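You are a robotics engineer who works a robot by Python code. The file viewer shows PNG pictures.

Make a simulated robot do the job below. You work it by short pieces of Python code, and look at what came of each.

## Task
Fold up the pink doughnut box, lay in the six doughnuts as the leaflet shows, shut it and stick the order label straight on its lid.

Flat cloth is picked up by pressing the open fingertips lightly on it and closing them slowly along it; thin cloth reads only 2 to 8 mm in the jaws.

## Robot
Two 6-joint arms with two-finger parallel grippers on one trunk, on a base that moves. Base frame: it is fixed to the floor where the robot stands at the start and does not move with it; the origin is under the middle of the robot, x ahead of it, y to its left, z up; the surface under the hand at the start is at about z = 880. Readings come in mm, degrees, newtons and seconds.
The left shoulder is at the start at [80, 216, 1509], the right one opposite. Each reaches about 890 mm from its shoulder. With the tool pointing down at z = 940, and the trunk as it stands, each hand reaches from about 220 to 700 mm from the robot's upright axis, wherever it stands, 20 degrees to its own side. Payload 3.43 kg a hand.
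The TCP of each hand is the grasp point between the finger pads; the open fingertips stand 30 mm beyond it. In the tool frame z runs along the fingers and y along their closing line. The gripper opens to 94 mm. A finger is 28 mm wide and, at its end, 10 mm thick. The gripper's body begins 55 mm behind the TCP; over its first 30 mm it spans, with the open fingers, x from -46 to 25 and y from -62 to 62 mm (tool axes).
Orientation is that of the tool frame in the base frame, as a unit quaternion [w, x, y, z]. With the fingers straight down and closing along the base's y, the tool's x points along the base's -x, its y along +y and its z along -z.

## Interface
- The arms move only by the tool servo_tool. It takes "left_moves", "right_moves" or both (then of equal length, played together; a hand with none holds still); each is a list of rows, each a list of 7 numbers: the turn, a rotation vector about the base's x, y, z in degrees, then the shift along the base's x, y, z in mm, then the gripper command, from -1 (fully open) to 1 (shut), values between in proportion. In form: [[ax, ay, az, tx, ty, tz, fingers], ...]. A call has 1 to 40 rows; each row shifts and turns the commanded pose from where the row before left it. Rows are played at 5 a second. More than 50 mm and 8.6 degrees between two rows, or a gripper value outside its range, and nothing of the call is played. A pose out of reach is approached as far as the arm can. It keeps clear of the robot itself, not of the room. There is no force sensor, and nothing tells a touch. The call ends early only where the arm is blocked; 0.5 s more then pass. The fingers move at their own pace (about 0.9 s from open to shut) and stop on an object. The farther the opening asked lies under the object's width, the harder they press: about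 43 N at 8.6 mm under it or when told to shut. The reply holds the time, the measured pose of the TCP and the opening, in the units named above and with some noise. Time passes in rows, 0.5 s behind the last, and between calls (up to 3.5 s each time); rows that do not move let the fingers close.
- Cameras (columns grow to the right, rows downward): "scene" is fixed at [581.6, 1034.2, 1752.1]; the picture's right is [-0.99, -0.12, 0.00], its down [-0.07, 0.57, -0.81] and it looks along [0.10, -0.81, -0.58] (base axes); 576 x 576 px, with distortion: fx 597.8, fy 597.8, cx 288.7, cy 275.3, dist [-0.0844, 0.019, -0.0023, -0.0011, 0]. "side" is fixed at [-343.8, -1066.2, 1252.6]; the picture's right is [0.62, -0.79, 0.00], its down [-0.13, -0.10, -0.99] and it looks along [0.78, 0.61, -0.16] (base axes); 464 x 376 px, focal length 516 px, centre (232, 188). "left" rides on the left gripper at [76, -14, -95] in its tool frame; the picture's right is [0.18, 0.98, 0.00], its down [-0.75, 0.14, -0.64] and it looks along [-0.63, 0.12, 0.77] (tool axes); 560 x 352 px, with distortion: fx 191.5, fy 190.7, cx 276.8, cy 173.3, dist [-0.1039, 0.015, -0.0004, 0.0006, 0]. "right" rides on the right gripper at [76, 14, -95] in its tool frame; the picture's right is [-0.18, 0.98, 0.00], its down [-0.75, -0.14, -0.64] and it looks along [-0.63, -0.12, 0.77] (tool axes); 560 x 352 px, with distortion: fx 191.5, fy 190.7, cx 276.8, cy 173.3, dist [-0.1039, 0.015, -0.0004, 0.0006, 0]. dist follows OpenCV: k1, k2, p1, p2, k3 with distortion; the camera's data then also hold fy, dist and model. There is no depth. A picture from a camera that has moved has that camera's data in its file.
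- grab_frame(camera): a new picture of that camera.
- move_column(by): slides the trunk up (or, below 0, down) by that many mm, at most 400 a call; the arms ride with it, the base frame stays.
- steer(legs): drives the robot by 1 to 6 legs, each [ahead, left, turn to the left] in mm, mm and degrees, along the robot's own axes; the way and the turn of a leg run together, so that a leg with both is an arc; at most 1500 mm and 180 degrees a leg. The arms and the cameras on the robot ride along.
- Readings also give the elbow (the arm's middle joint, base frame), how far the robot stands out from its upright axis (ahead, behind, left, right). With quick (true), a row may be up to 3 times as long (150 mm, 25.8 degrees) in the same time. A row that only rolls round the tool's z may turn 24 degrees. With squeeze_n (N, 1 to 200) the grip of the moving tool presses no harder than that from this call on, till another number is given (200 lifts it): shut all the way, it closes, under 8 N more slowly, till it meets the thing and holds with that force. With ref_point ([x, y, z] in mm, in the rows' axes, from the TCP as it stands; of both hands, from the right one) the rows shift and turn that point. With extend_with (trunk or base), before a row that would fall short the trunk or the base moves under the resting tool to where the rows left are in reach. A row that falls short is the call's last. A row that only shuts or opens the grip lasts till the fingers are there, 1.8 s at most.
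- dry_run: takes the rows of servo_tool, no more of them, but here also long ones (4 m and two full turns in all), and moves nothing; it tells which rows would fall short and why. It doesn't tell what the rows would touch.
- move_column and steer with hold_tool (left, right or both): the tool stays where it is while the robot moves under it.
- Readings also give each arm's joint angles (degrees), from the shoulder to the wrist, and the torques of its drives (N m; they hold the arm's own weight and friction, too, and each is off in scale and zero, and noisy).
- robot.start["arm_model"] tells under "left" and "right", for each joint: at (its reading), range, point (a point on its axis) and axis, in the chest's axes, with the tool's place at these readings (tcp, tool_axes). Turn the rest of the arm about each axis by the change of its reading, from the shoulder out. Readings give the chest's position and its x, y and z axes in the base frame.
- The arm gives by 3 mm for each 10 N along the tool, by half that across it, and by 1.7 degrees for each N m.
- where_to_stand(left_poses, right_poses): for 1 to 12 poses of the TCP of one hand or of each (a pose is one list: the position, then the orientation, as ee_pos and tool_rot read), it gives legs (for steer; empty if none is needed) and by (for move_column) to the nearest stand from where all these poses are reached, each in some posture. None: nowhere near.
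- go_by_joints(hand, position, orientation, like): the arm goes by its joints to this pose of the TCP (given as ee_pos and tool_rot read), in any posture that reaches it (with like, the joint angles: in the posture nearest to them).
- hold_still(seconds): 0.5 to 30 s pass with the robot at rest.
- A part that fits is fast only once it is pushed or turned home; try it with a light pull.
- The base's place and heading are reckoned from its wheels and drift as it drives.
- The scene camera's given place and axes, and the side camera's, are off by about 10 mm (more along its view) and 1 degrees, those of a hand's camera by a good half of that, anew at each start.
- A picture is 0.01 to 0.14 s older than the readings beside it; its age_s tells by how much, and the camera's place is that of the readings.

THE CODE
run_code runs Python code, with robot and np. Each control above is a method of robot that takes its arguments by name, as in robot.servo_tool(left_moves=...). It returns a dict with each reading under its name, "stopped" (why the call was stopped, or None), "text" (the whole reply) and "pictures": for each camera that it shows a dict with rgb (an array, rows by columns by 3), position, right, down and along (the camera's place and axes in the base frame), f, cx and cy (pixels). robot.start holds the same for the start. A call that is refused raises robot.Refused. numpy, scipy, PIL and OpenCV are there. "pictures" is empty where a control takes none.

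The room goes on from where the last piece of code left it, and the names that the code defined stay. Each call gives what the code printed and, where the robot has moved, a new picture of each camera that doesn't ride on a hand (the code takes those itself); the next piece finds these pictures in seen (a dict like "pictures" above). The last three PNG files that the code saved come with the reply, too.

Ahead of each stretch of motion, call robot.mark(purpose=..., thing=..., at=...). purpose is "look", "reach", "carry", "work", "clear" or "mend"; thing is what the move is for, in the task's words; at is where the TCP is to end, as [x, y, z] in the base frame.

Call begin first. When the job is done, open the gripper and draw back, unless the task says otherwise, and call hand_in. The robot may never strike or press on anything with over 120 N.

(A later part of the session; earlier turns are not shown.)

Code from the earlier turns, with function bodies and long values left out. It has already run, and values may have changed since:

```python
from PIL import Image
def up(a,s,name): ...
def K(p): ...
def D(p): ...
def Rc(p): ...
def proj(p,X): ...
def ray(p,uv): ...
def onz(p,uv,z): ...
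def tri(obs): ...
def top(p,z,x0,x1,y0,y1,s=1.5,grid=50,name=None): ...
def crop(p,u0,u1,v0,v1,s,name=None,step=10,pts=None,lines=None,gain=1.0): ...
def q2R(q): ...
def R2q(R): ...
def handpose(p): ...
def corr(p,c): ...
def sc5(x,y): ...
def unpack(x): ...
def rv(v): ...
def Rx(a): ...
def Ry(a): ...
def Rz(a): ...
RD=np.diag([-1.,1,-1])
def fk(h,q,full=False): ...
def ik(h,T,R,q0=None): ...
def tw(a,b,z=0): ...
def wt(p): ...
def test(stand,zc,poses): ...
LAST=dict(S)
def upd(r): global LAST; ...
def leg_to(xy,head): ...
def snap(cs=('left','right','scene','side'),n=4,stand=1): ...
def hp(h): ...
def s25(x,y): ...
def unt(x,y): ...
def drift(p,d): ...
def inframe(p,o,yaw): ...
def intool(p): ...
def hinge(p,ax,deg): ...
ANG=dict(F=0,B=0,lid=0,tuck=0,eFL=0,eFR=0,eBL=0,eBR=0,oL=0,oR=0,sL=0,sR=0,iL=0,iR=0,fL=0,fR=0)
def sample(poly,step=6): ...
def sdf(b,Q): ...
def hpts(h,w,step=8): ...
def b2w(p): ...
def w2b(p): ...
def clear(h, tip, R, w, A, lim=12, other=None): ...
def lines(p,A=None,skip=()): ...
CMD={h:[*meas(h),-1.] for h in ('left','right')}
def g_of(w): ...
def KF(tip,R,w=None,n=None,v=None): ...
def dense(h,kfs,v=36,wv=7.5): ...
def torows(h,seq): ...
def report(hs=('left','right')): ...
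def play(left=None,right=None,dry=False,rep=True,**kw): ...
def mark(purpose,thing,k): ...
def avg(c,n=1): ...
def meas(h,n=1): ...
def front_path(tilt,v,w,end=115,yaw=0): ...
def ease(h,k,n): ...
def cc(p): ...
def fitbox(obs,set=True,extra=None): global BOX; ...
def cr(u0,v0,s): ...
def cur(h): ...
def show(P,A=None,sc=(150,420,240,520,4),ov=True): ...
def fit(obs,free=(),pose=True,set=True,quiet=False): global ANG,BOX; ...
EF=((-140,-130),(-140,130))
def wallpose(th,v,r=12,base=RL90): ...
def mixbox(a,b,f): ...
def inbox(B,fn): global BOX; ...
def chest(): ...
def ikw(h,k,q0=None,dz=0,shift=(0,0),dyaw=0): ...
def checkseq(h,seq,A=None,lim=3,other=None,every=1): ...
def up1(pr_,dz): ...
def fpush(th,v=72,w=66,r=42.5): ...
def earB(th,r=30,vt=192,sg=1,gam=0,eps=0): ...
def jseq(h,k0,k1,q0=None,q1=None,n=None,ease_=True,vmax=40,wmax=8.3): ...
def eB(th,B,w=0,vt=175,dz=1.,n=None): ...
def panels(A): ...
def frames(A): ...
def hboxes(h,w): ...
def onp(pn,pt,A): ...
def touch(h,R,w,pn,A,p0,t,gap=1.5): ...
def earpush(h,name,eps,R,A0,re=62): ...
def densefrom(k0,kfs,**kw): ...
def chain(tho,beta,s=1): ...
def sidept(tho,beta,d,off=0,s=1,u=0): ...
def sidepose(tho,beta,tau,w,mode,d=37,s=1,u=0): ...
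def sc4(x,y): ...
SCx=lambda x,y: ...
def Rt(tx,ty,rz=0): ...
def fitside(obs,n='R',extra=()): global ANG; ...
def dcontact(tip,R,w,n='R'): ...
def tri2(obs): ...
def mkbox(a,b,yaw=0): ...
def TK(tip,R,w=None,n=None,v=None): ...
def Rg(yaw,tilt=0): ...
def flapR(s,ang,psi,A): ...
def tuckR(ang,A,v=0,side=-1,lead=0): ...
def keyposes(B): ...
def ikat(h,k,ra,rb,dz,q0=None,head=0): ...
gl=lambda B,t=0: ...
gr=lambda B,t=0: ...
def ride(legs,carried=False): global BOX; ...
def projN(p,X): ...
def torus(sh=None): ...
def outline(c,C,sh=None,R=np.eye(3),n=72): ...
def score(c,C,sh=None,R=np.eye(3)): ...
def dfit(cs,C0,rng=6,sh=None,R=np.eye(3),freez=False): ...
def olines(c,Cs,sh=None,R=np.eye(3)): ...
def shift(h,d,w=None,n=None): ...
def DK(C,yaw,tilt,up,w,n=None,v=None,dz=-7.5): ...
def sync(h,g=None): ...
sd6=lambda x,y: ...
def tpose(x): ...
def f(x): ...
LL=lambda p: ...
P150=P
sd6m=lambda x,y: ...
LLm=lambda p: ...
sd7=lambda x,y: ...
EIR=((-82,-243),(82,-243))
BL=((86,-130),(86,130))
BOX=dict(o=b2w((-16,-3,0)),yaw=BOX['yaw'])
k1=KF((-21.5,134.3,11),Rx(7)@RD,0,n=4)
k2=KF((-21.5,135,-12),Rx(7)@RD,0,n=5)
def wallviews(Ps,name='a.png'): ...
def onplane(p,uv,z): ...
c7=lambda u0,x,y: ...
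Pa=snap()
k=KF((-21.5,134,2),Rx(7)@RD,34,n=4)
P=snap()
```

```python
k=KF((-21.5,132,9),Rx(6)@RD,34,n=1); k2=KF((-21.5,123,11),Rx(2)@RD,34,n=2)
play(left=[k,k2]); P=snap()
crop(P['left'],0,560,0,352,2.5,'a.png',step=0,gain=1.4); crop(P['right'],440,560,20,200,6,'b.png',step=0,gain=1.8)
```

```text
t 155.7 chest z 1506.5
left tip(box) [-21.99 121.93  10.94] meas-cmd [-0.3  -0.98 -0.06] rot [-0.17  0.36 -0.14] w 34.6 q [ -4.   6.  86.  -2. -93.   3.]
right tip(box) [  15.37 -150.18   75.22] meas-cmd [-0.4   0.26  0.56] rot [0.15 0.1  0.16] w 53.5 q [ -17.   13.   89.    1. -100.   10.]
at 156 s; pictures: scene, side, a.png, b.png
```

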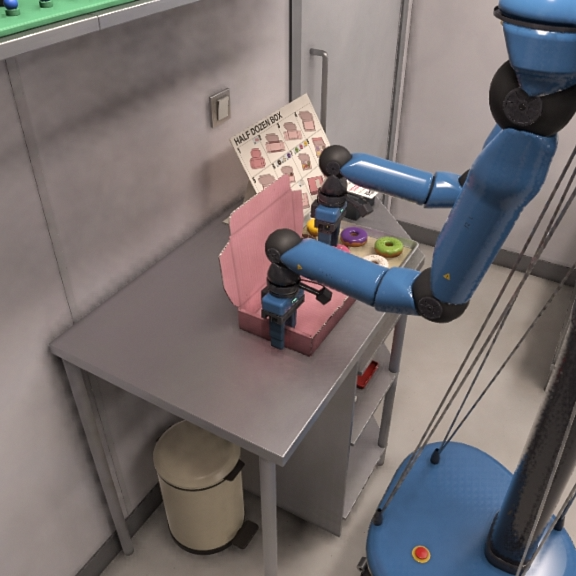

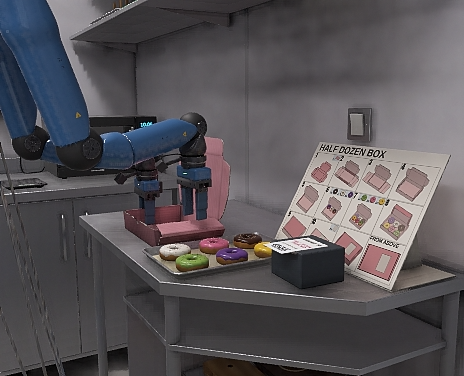

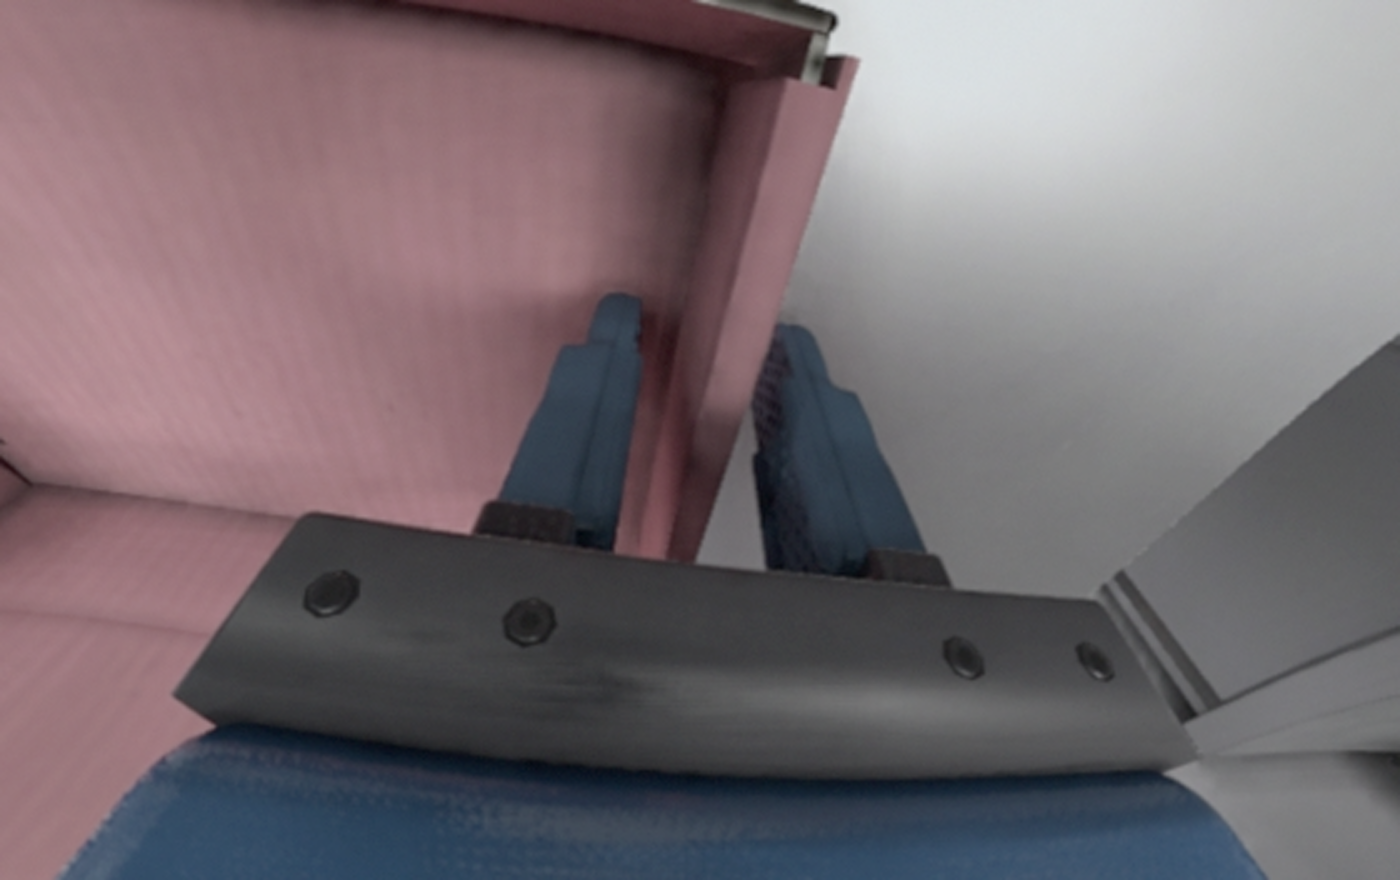

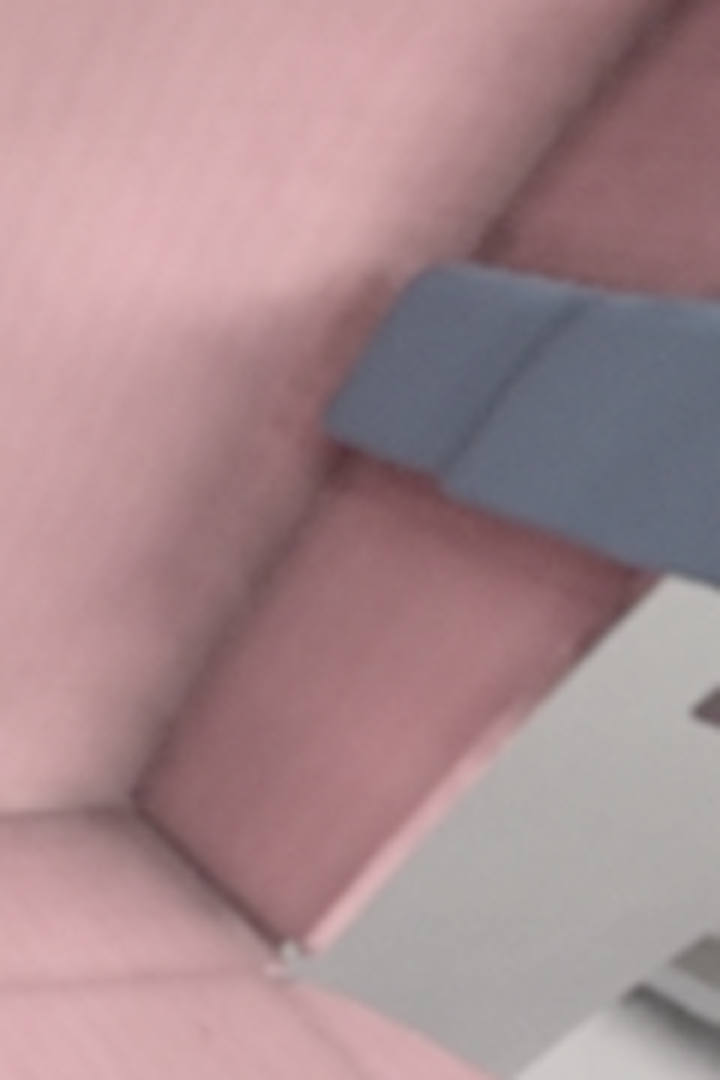

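```python
R_,L_,S_,D_=P['right'],P['left'],P['scene'],P['side']
BOX=dict(o=b2w((0,-8,0)),yaw=BOX['yaw'])
show(P,ANG,sc=(190,400,160,380,5)); crop(P['side'],110,290,130,260,7,'c.png',step=0,gain=1.3,lines=lines(P['side'],None))
```

```text
at 156 s; pictures: a.png, b.png, c.png
```

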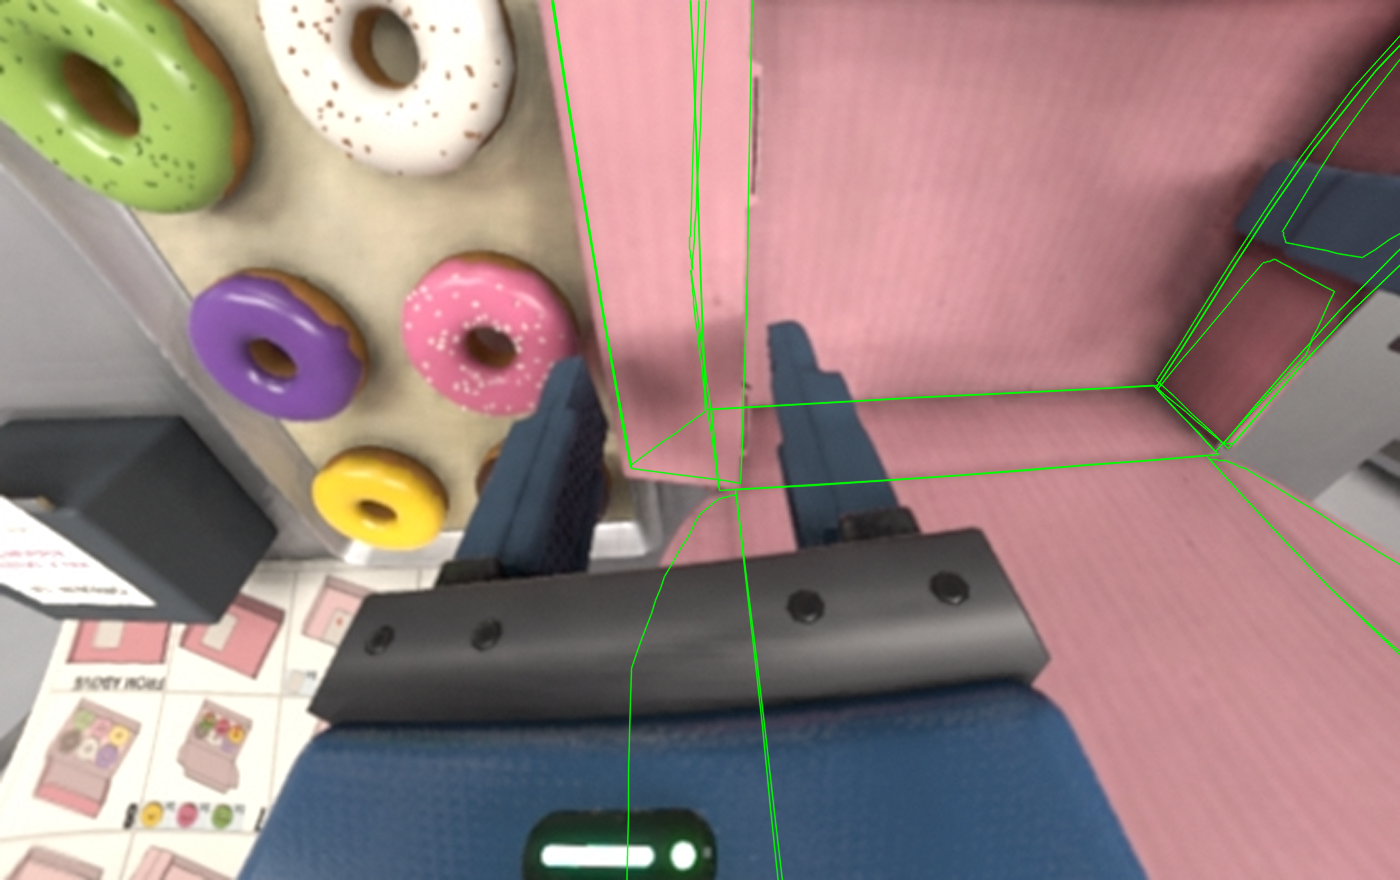

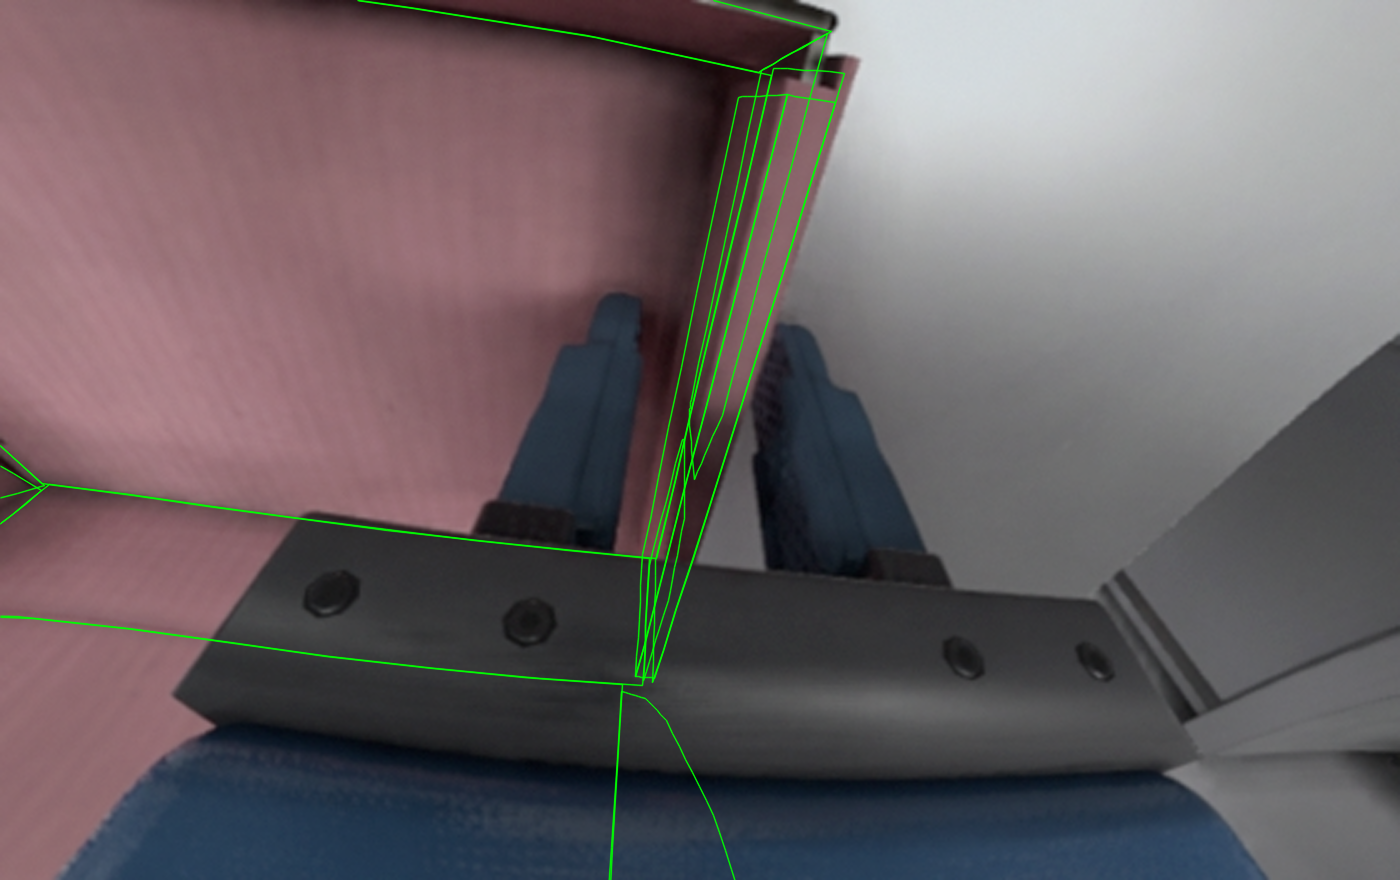

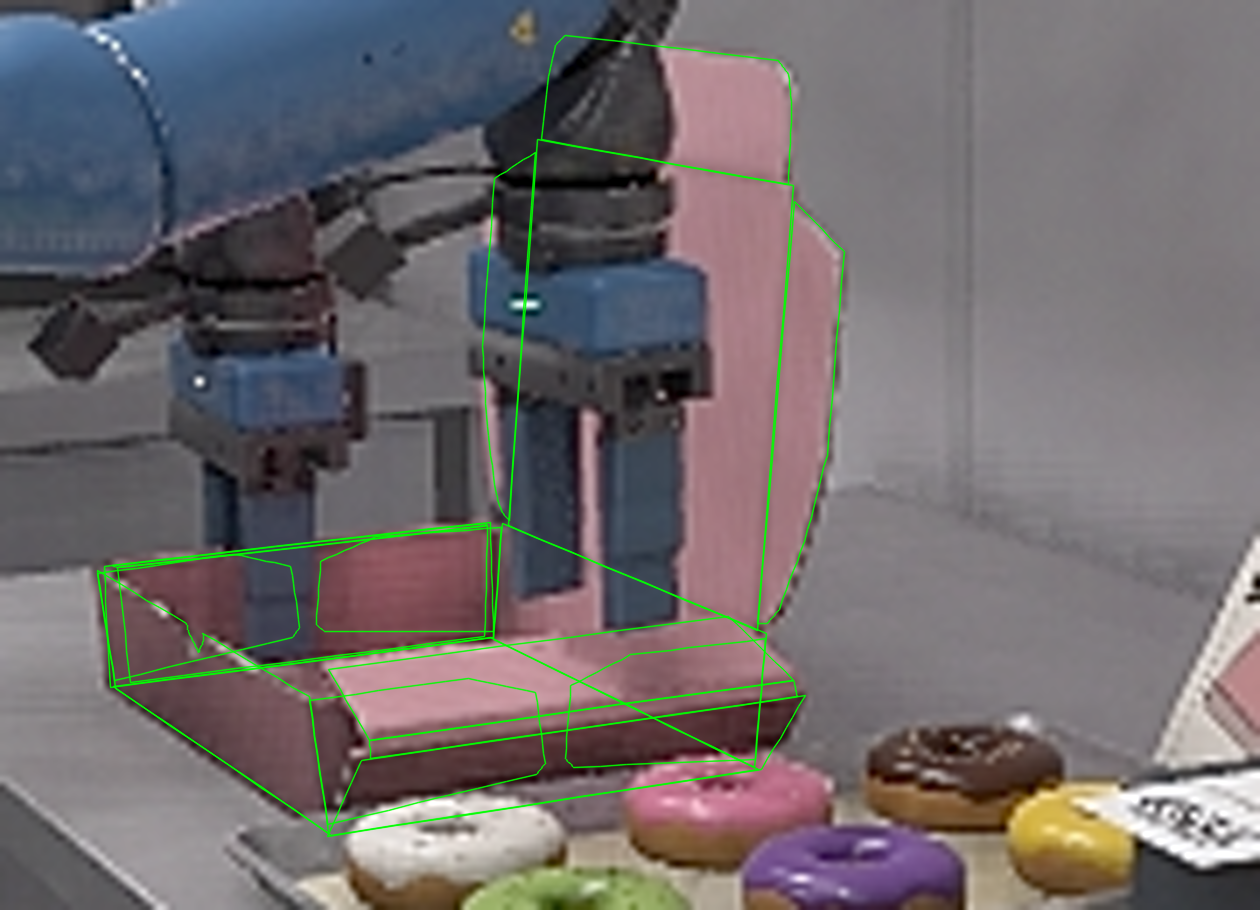

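```python
BOX=dict(o=b2w((-1.5,0,0)),yaw=BOX['yaw']); ANG.update(chain(47,116,-1))
def endon(th,tau,w,dep=9,wc=54.5):
    F=frames(dict(ANG,oR=th)); C=(F['oR']@np.array([-13,-186,1.5,1]))[:3]+[0,-1.5,0]; R=Rx(tau)@RD
    return C+wc/2*R[:,1]+dep*R[:,2],R
tip,R=endon(47,15,0); print(tip)
ka=KF(tip-38*R[:,2],R,71,n=3); kb=KF(tip,R,71,n=3)
print(clear('right',tip,R,71,ANG,lim=8))
lt=w2b(CMD['left'][0]+30*CMD['left'][1][:,2]); kh=KF((lt[0],lt[1],-8),Rx(2)@RD,34,n=3)
mark('mend','right side wall of the box',kb)
play(left=[kh],right=[ka],squeeze_n=200,rep=False); print(LAST['right_gripper_width'])
if LAST['right_gripper_width']>68:
    play(right=[kb],rep=False)
    play(right=[dict(kb,g=1.,n=3)],squeeze_n=11)
P=snap(); show(P,ANG,sc=(190,400,160,380,5)); crop(P['side'],110,290,130,260,7,'c.png',step=0,gain=1.3)
```

```text
[ -13.   -141.19   38.27]
[]
70.8
t 160.5 chest z 1506.1
left tip(box) [-19.48 131.8    2.2 ] meas-cmd [ 0.51  1.1  10.21] rot [-0.58 -0.01 -0.24] w 33.9 q [ -4.   6.  84.  -1. -91.   2.]
right tip(box) [ -12.19 -140.05   38.49] meas-cmd [0.71 1.1  0.21] rot [ 0.08 -0.17 -0.13] w 53.6 q [-11.   7.  89.  15. -92.  13.]
at 161 s; pictures: scene, side, a.png, b.png, c.png
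```

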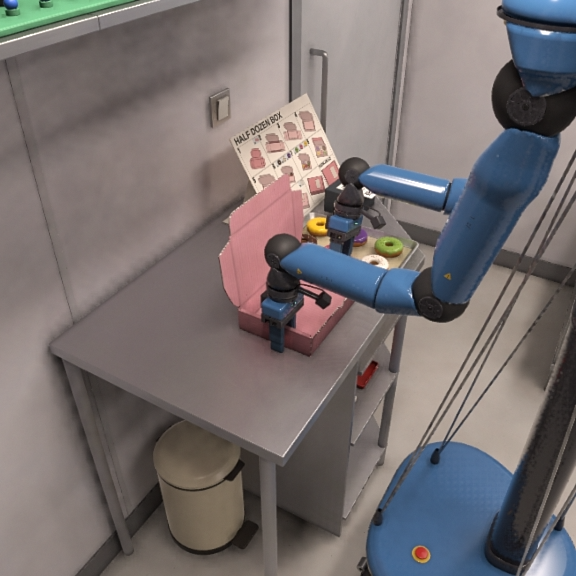

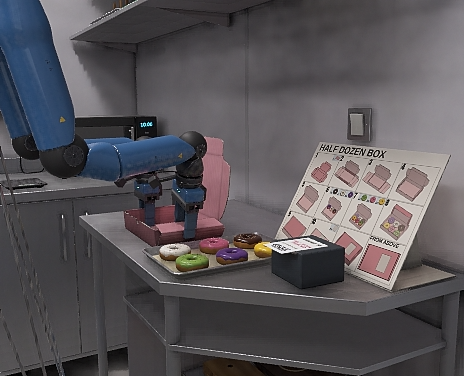

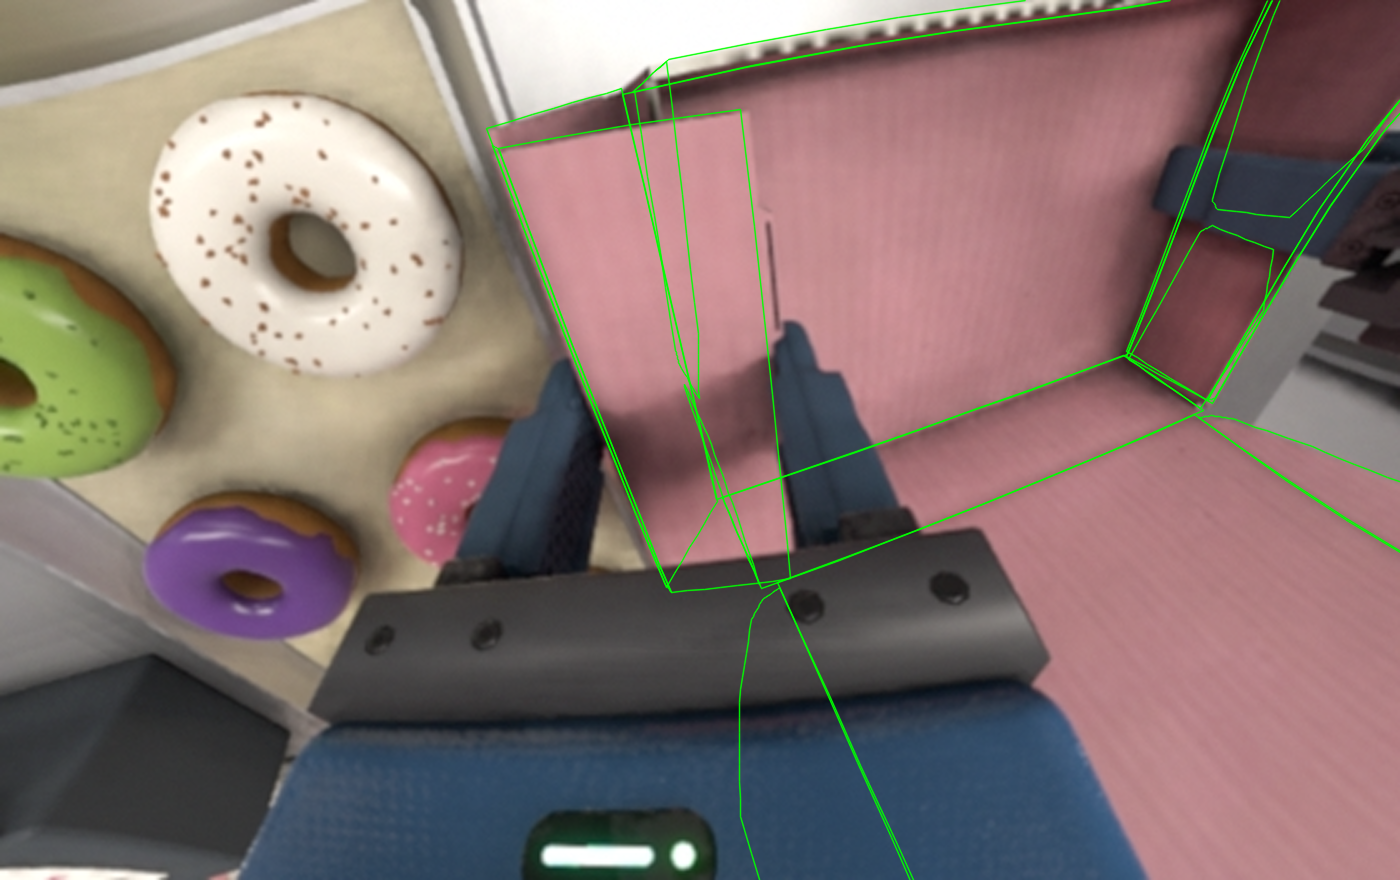

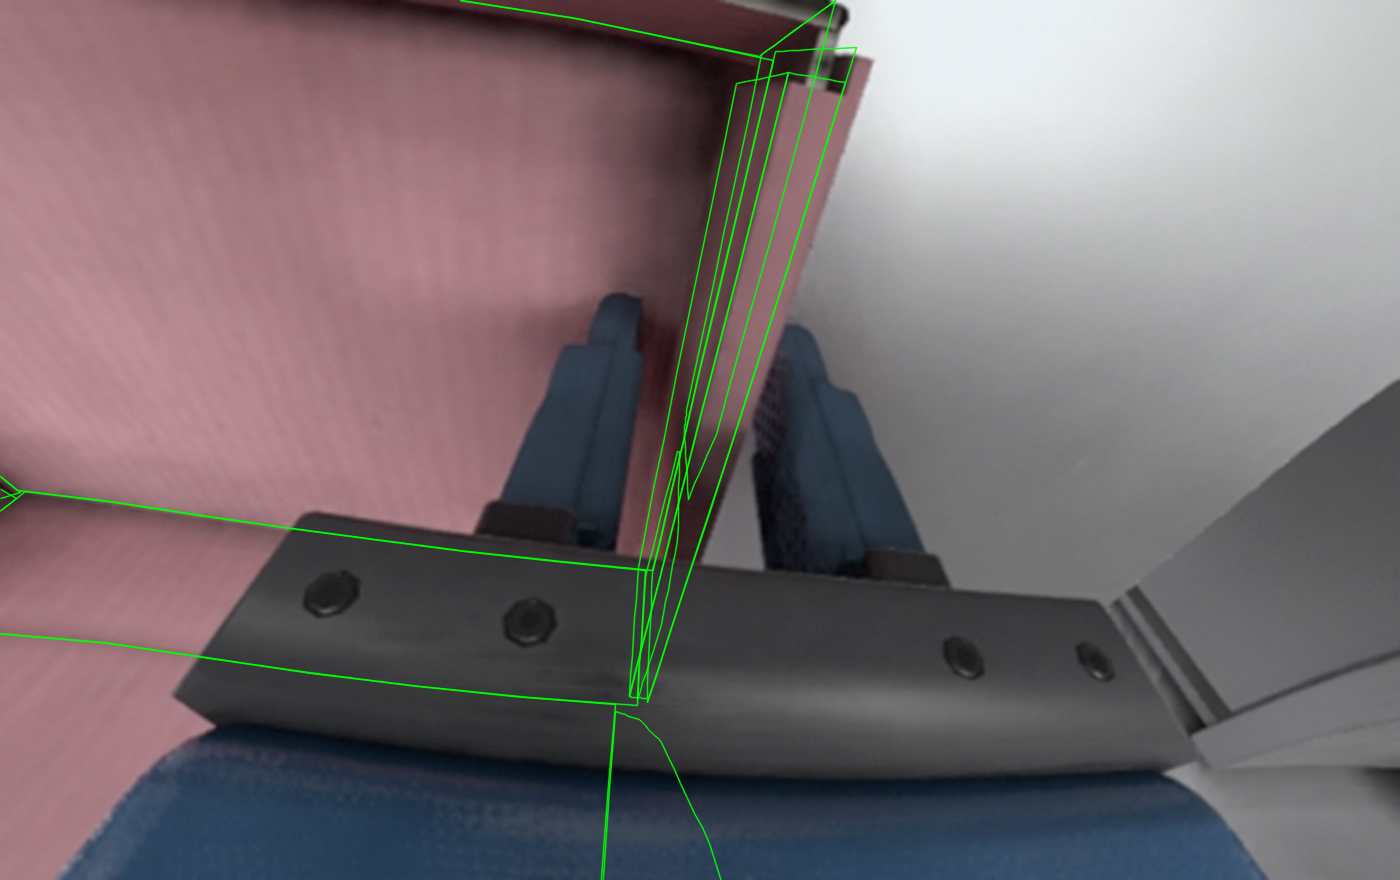

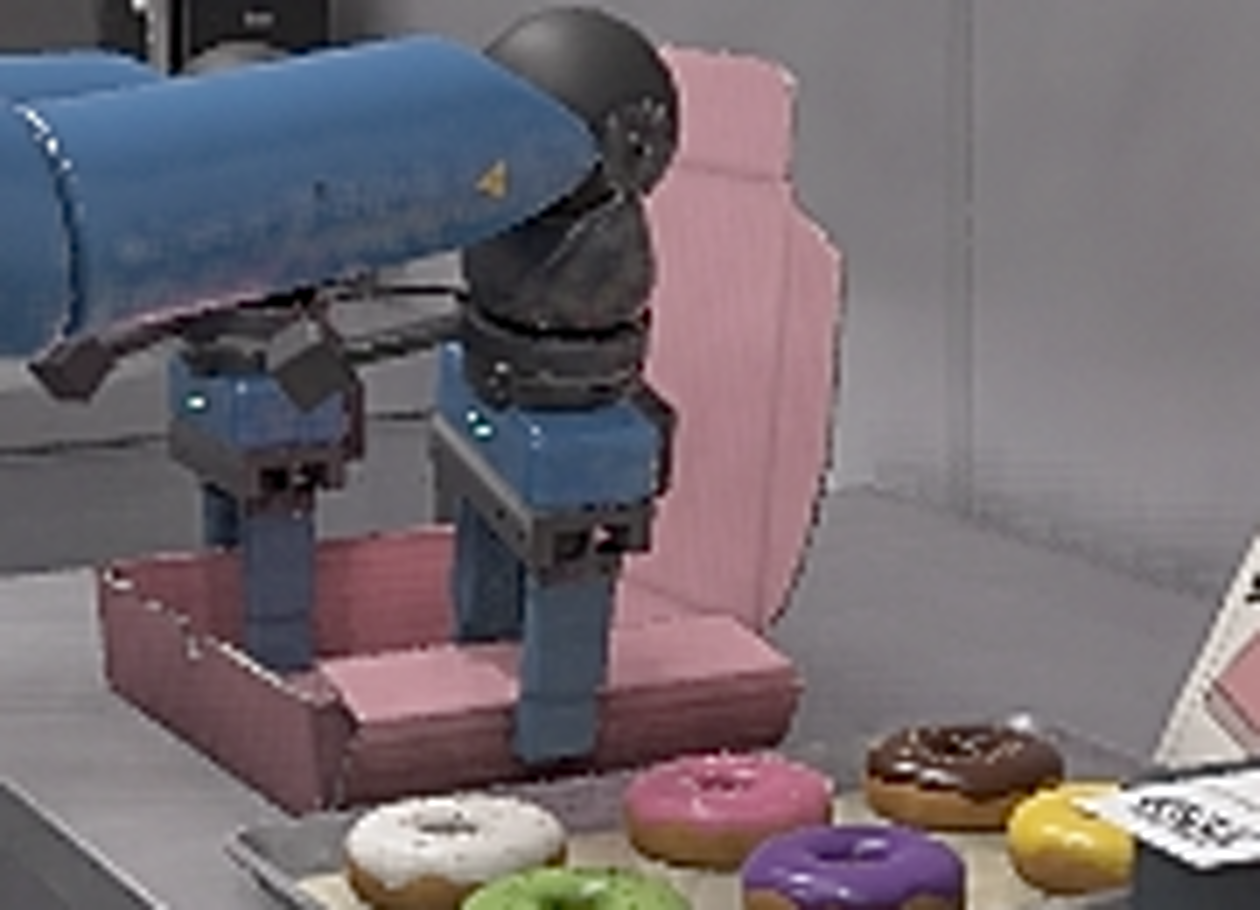

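```python
R_=P['right']
obs=[(R_,'F',(-140,-130),s25(651,77)),(R_,'F',EF,s25(850,43)),(R_,'F',EF,s25(1050,9)),(R_,'iR','iRF',s25(749,112)),(R_,'iR',EIR,s25(770,380)),(R_,'oR',(-89,-186),s25(491,129)),(R_,'base',BL,s25(950,418)),(R_,'base',BL,s25(1100,368)),(R_,'oR',(-89,-133),s25(622,93))]
fitside(obs)
th0=ANG['oR']; t0,R0=endon(th0,15,0); off=w2b(CMD['right'][0]+30*CMD['right'][1][:,2])-t0; print(off)
ks=[]
for th,tau in ((58,14),(68,12),(78,10),(86.5,8)):
    tip,R=endon(th,tau,0); ks.append(KF(tip+off,R,0,n=2)); print(tip+off)
play(right=ks)
A=dict(ANG,**chain(86,80,-1))
P=snap(); show(P,A,sc=(190,400,160,380,5)); crop(P['side'],110,290,130,260,7,'c.png',step=0,gain=1.3)
```

```text
box table frame [ 172.09 -388.18] -1.52 {'oR': 53.6, 'sR': 65.4} sd [0.6 1.2 0.4 1.2 3.5]
box table frame [ 172.   -388.16] -1.51 {'oR': 53.7, 'sR': 60.5} sd [0.6 1.1 0.4 1.2 3.9]
box table frame [ 172.02 -388.16] -1.51 {'oR': 53.6, 'sR': 61.3} sd [0.6 1.2 0.4 1.2 3.8]
  res [ 0.8 -2.7  1.9 -0.8 -0.4  0.   0.7  0.1  0.7 -1.1 -0.3 -4.4  1.1]
theta 53.6 beta 122.5 [array([-163.5,   43.7]), array([-160.7,   48.5]), array([-111.2,   51.3])]
[-1.13 -0.06 -3.83]
[ -14.13 -133.09   39.96]
[ -14.13 -124.87   42.99]
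[ -14.13 -116.1    44.51]
[ -14.13 -108.46   44.42]
t 162.6 chest z 1505.1
left tip(box) [-25.53 136.3    2.29] meas-cmd [ 0.59  0.97 10.3 ] rot [-0.46 -0.06 -0.27] w 33.6 q [ -4.   6.  84.  -1. -91.   2.]
right tip(box) [ -14.54 -109.43   45.85] meas-cmd [-0.5  -0.72  1.46] rot [-0.48 -0.23  0.45] w 54.3 q [-18.  10.  88.   7. -95.  21.]
at 163 s; pictures: scene, side, a.png, b.png, c.png
```

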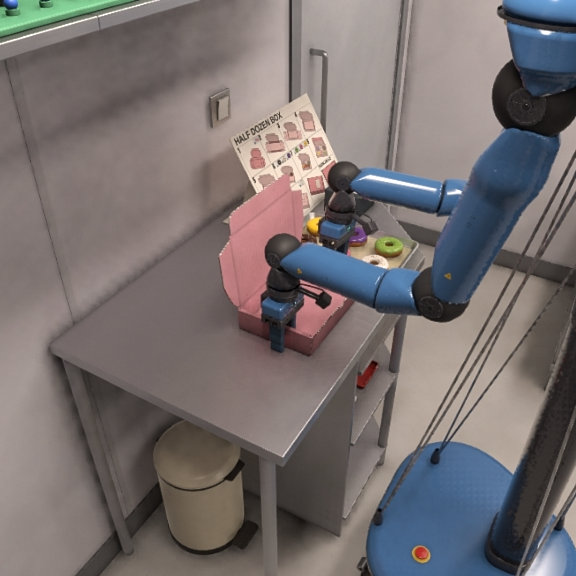

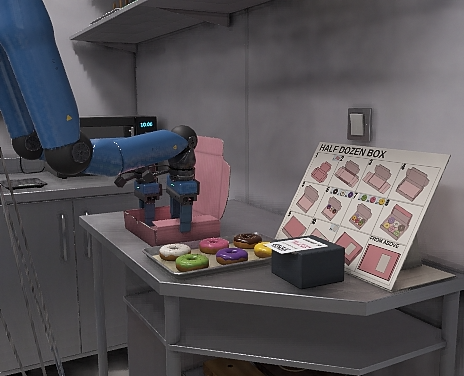

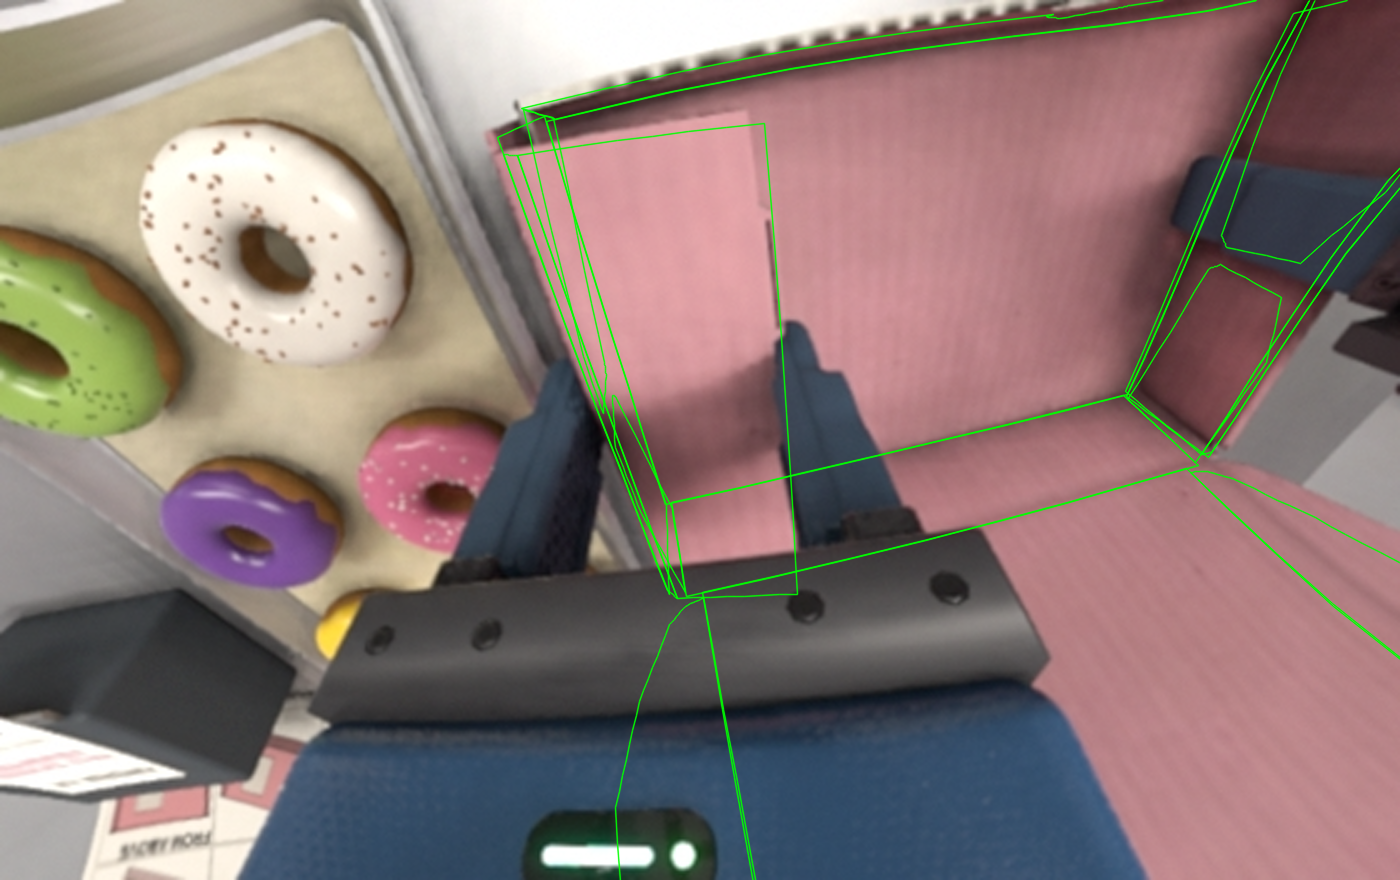

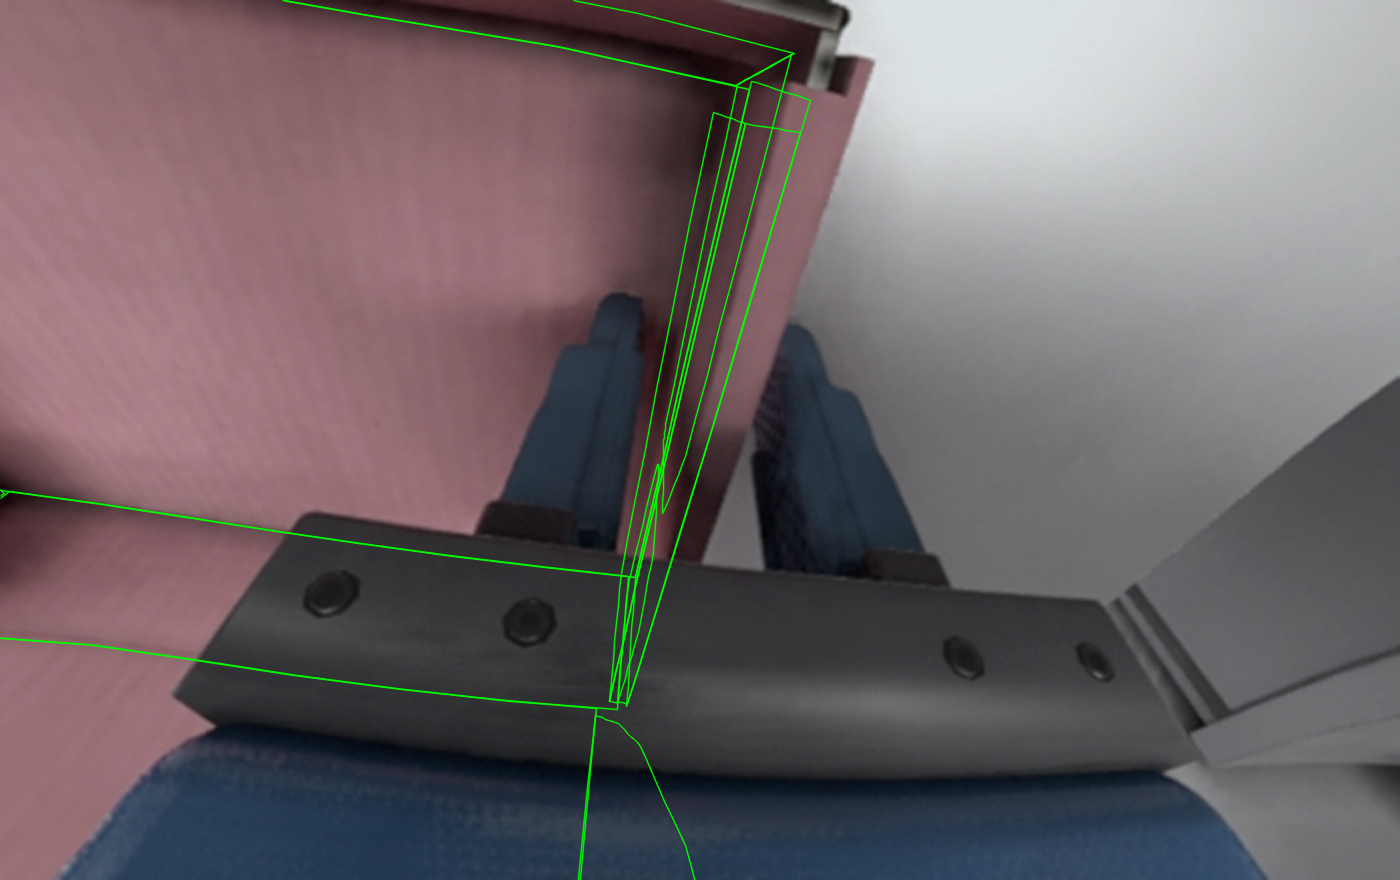

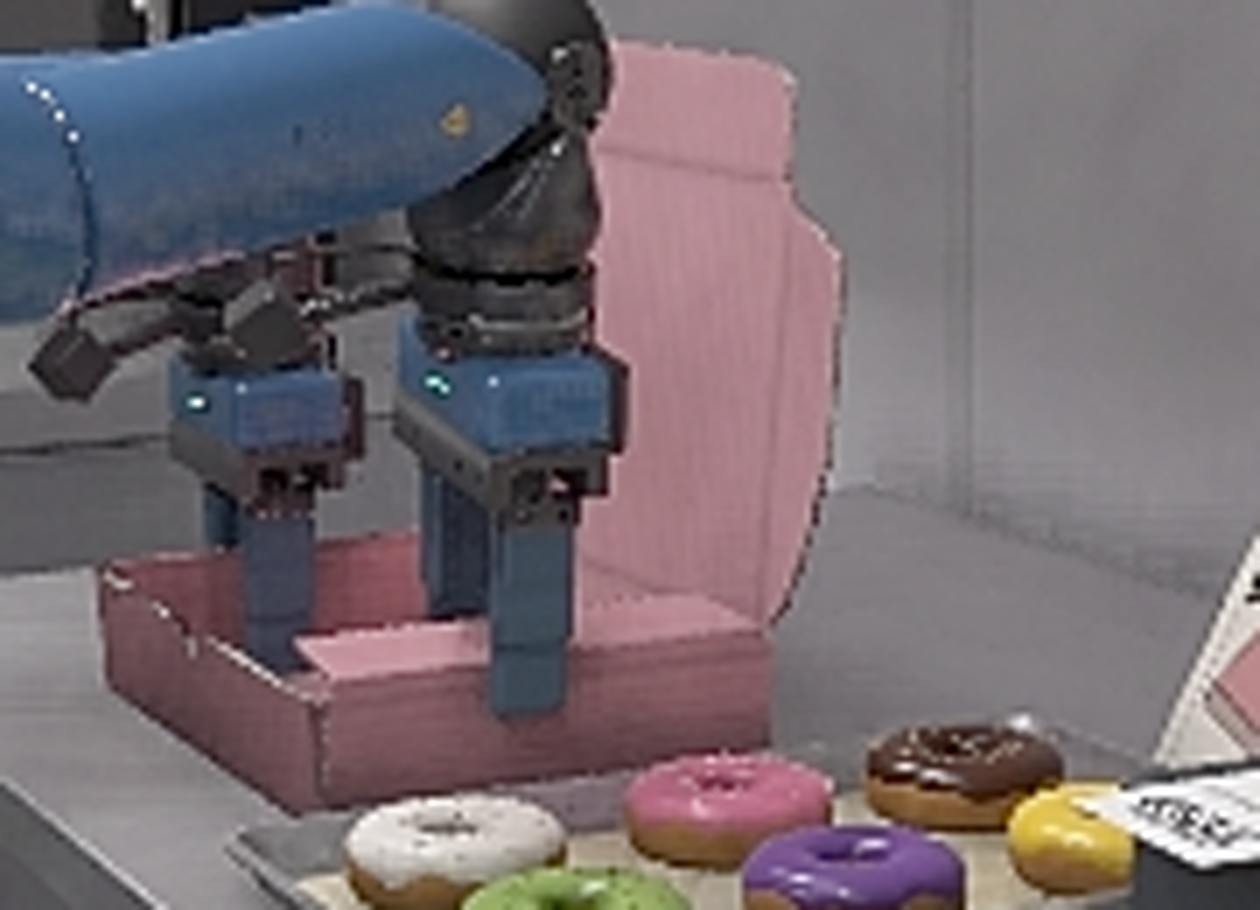

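```python
k1=KF((-14,-108,45),RD,63,n=3)
play(right=[k1],squeeze_n=200); Pa=snap()
ks=[KF((-13,-119,44),RD,42,n=4),KF((-12,-126,31),RD,30,n=3)]
play(right=ks)
P=snap(); A=dict(ANG,**chain(86,145,-1)); crop(Pa['right'],0,560,0,352,2.5,'a.png',step=0,lines=lines(Pa['right'],dict(ANG,**chain(85,112,-1)))); crop(P['right'],0,560,0,352,2.5,'b.png',step=0,lines=lines(P['right'],A))
```

```text
t 163.9 chest z 1506.0
left tip(box) [-25.53 136.35   2.21] meas-cmd [ 0.6   1.08 10.22] rot [-0.6  -0.03 -0.27] w 34.1 q [ -4.   6.  84.  -1. -91.   2.]
right tip(box) [ -13.03 -106.32   46.59] meas-cmd [0.83 1.35 1.58] rot [ 0.63 -0.25 -0.11] w 62.9 q [-22.  12.  86.   0. -97.  25.]
t 165.7 chest z 1506.5
left tip(box) [-26.09 135.59   0.34] meas-cmd [-0.11  0.28  8.34] rot [-0.5  -0.33 -0.27] w 33.8 q [ -4.   6.  84.  -2. -90.   3.]
right tip(box) [ -12.96 -126.89   41.42] meas-cmd [-1.01 -0.35 10.41] rot [-1.04 -0.11  0.07] w 51.1 q [-20.  11.  85.  -1. -97.  22.]
at 166 s; pictures: scene, side, a.png, b.png
```

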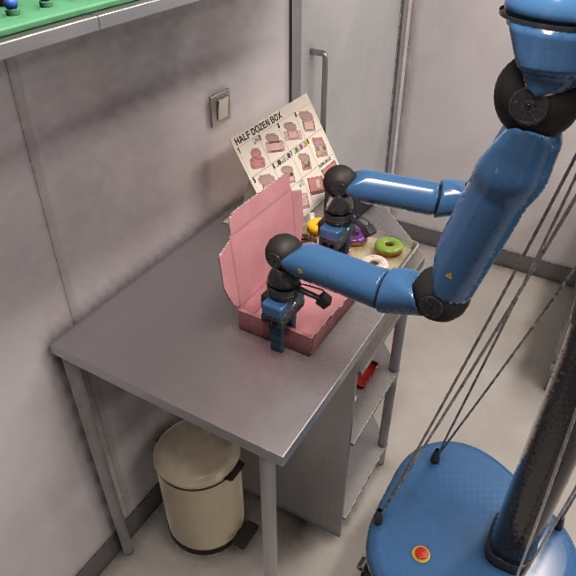

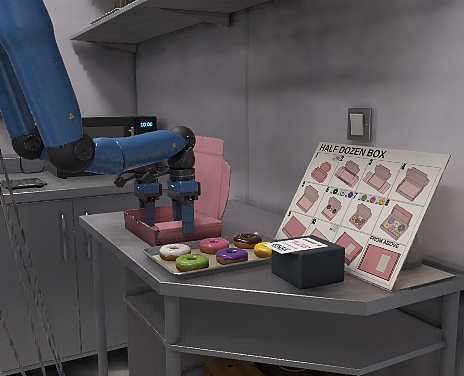

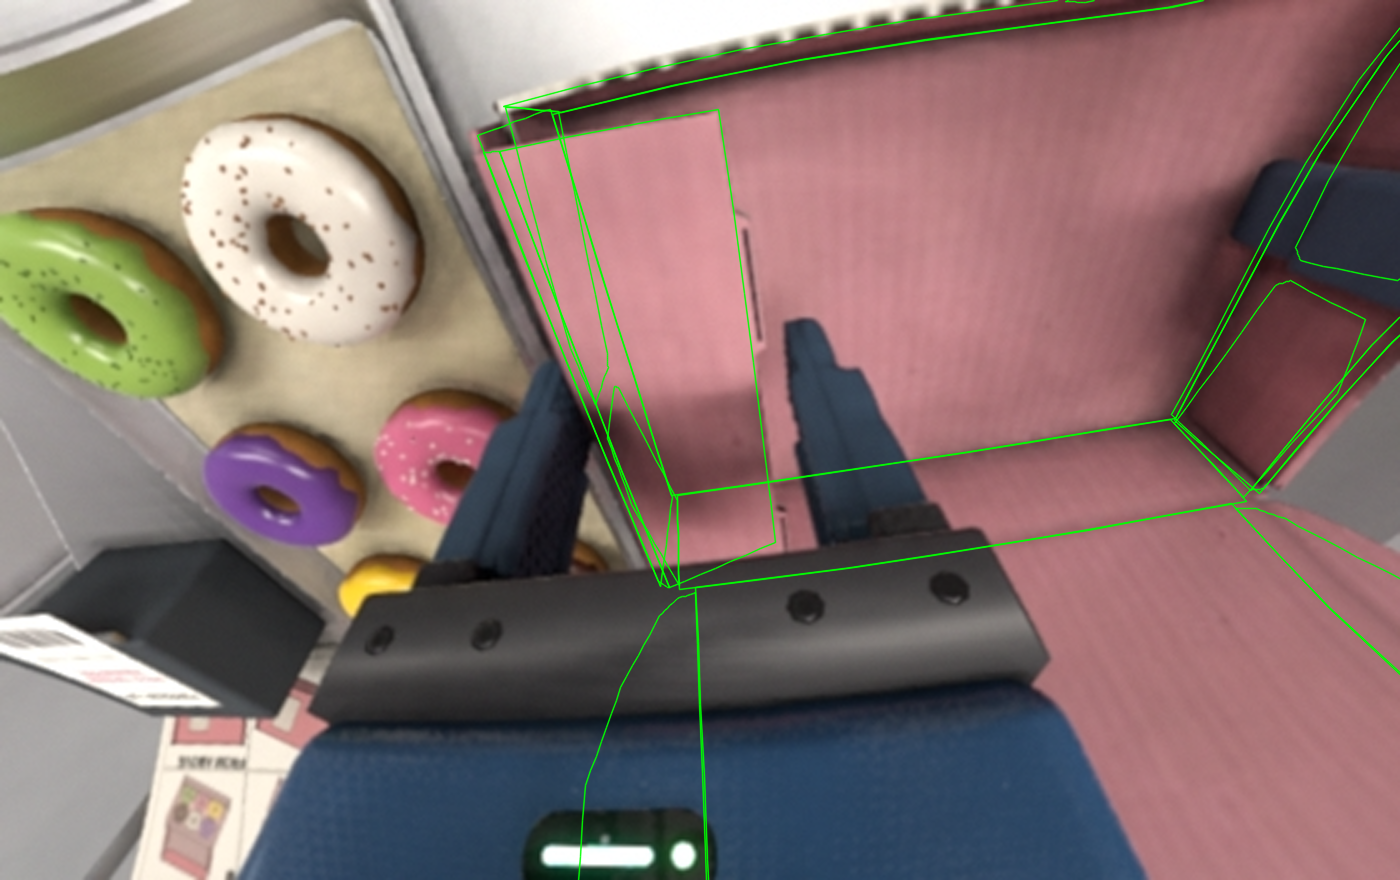

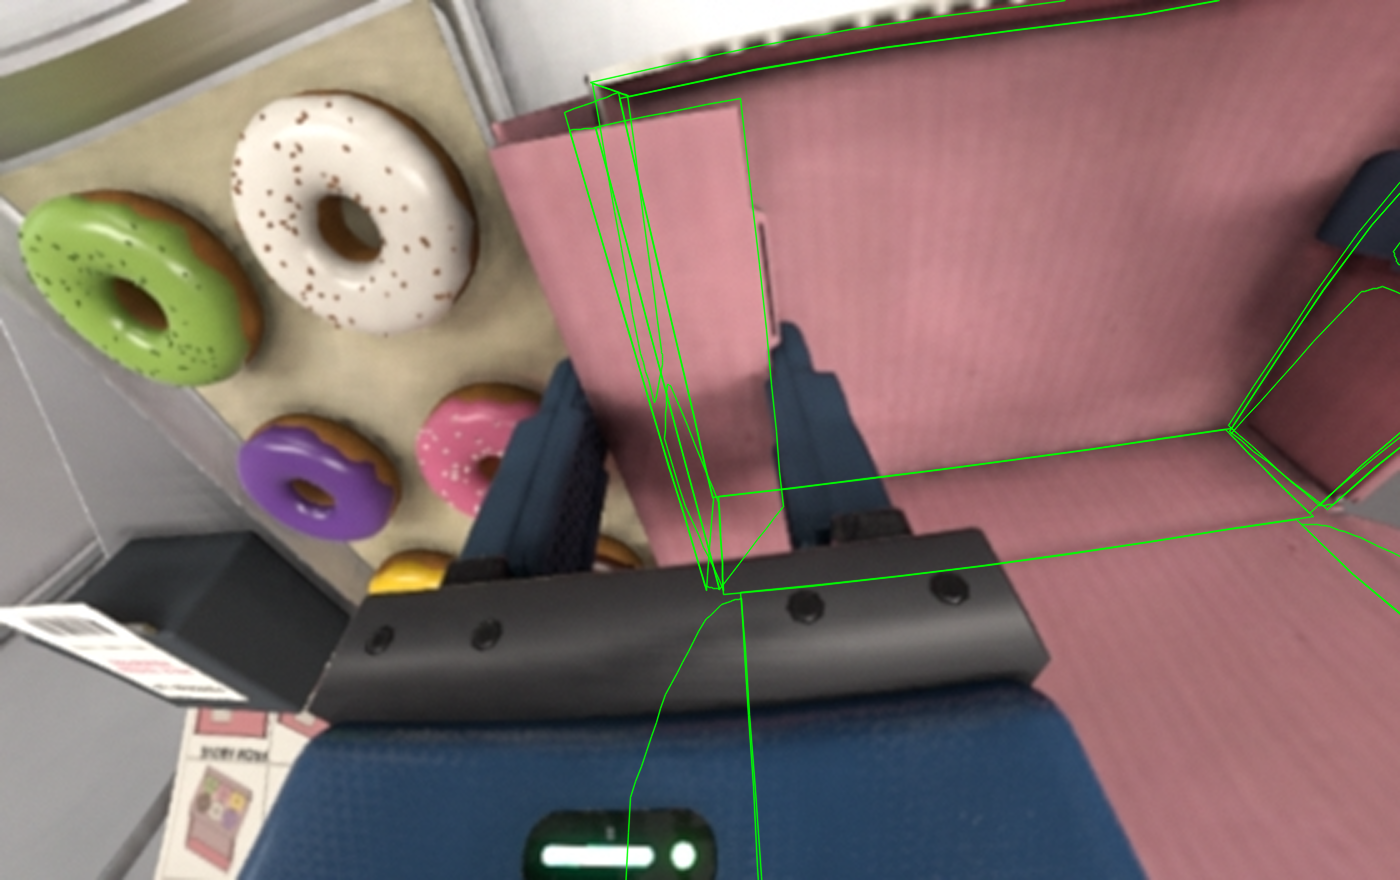

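```python
def outer(vo,zo,roll,w,u=-13,n=None,wcmd=None):
    "pose by the inner corner of the outer fingertip"
    R=Rx(roll)@RD; return KF(np.array([u,vo,zo])+w/2*R[:,1],R,w if wcmd is None else wcmd,n=n)
ks=[outer(-151,42,3,51,n=2,wcmd=0),outer(-143,44,7,51,n=2,wcmd=0),outer(-136.8,44.5,11,51,n=2,wcmd=0)]
play(right=ks,squeeze_n=11,rep=False)
play(right=[outer(-137.3,44,13,61,n=3)],squeeze_n=200)
P=snap(); crop(P['right'],0,560,0,352,2.5,'a.png',step=0,lines=lines(P['right'],dict(ANG,**chain(86,110,-1)))); crop(P['side'],110,290,130,260,7,'c.png',step=0,gain=1.3)
```

```text
t 168.7 chest z 1506.9
left tip(box) [-25.16 136.24   2.01] meas-cmd [ 0.92  1.04 10.02] rot [-0.74 -0.14 -0.26] w 33.7 q [ -4.   6.  84.  -1. -91.   2.]
right tip(box) [ -12.44 -107.98   52.66] meas-cmd [ 0.4  -0.51  1.77] rot [ 0.22 -0.33  0.1 ] w 61.1 q [-16.   9.  90.  13. -94.  19.]
at 169 s; pictures: scene, side, a.png, c.png
```

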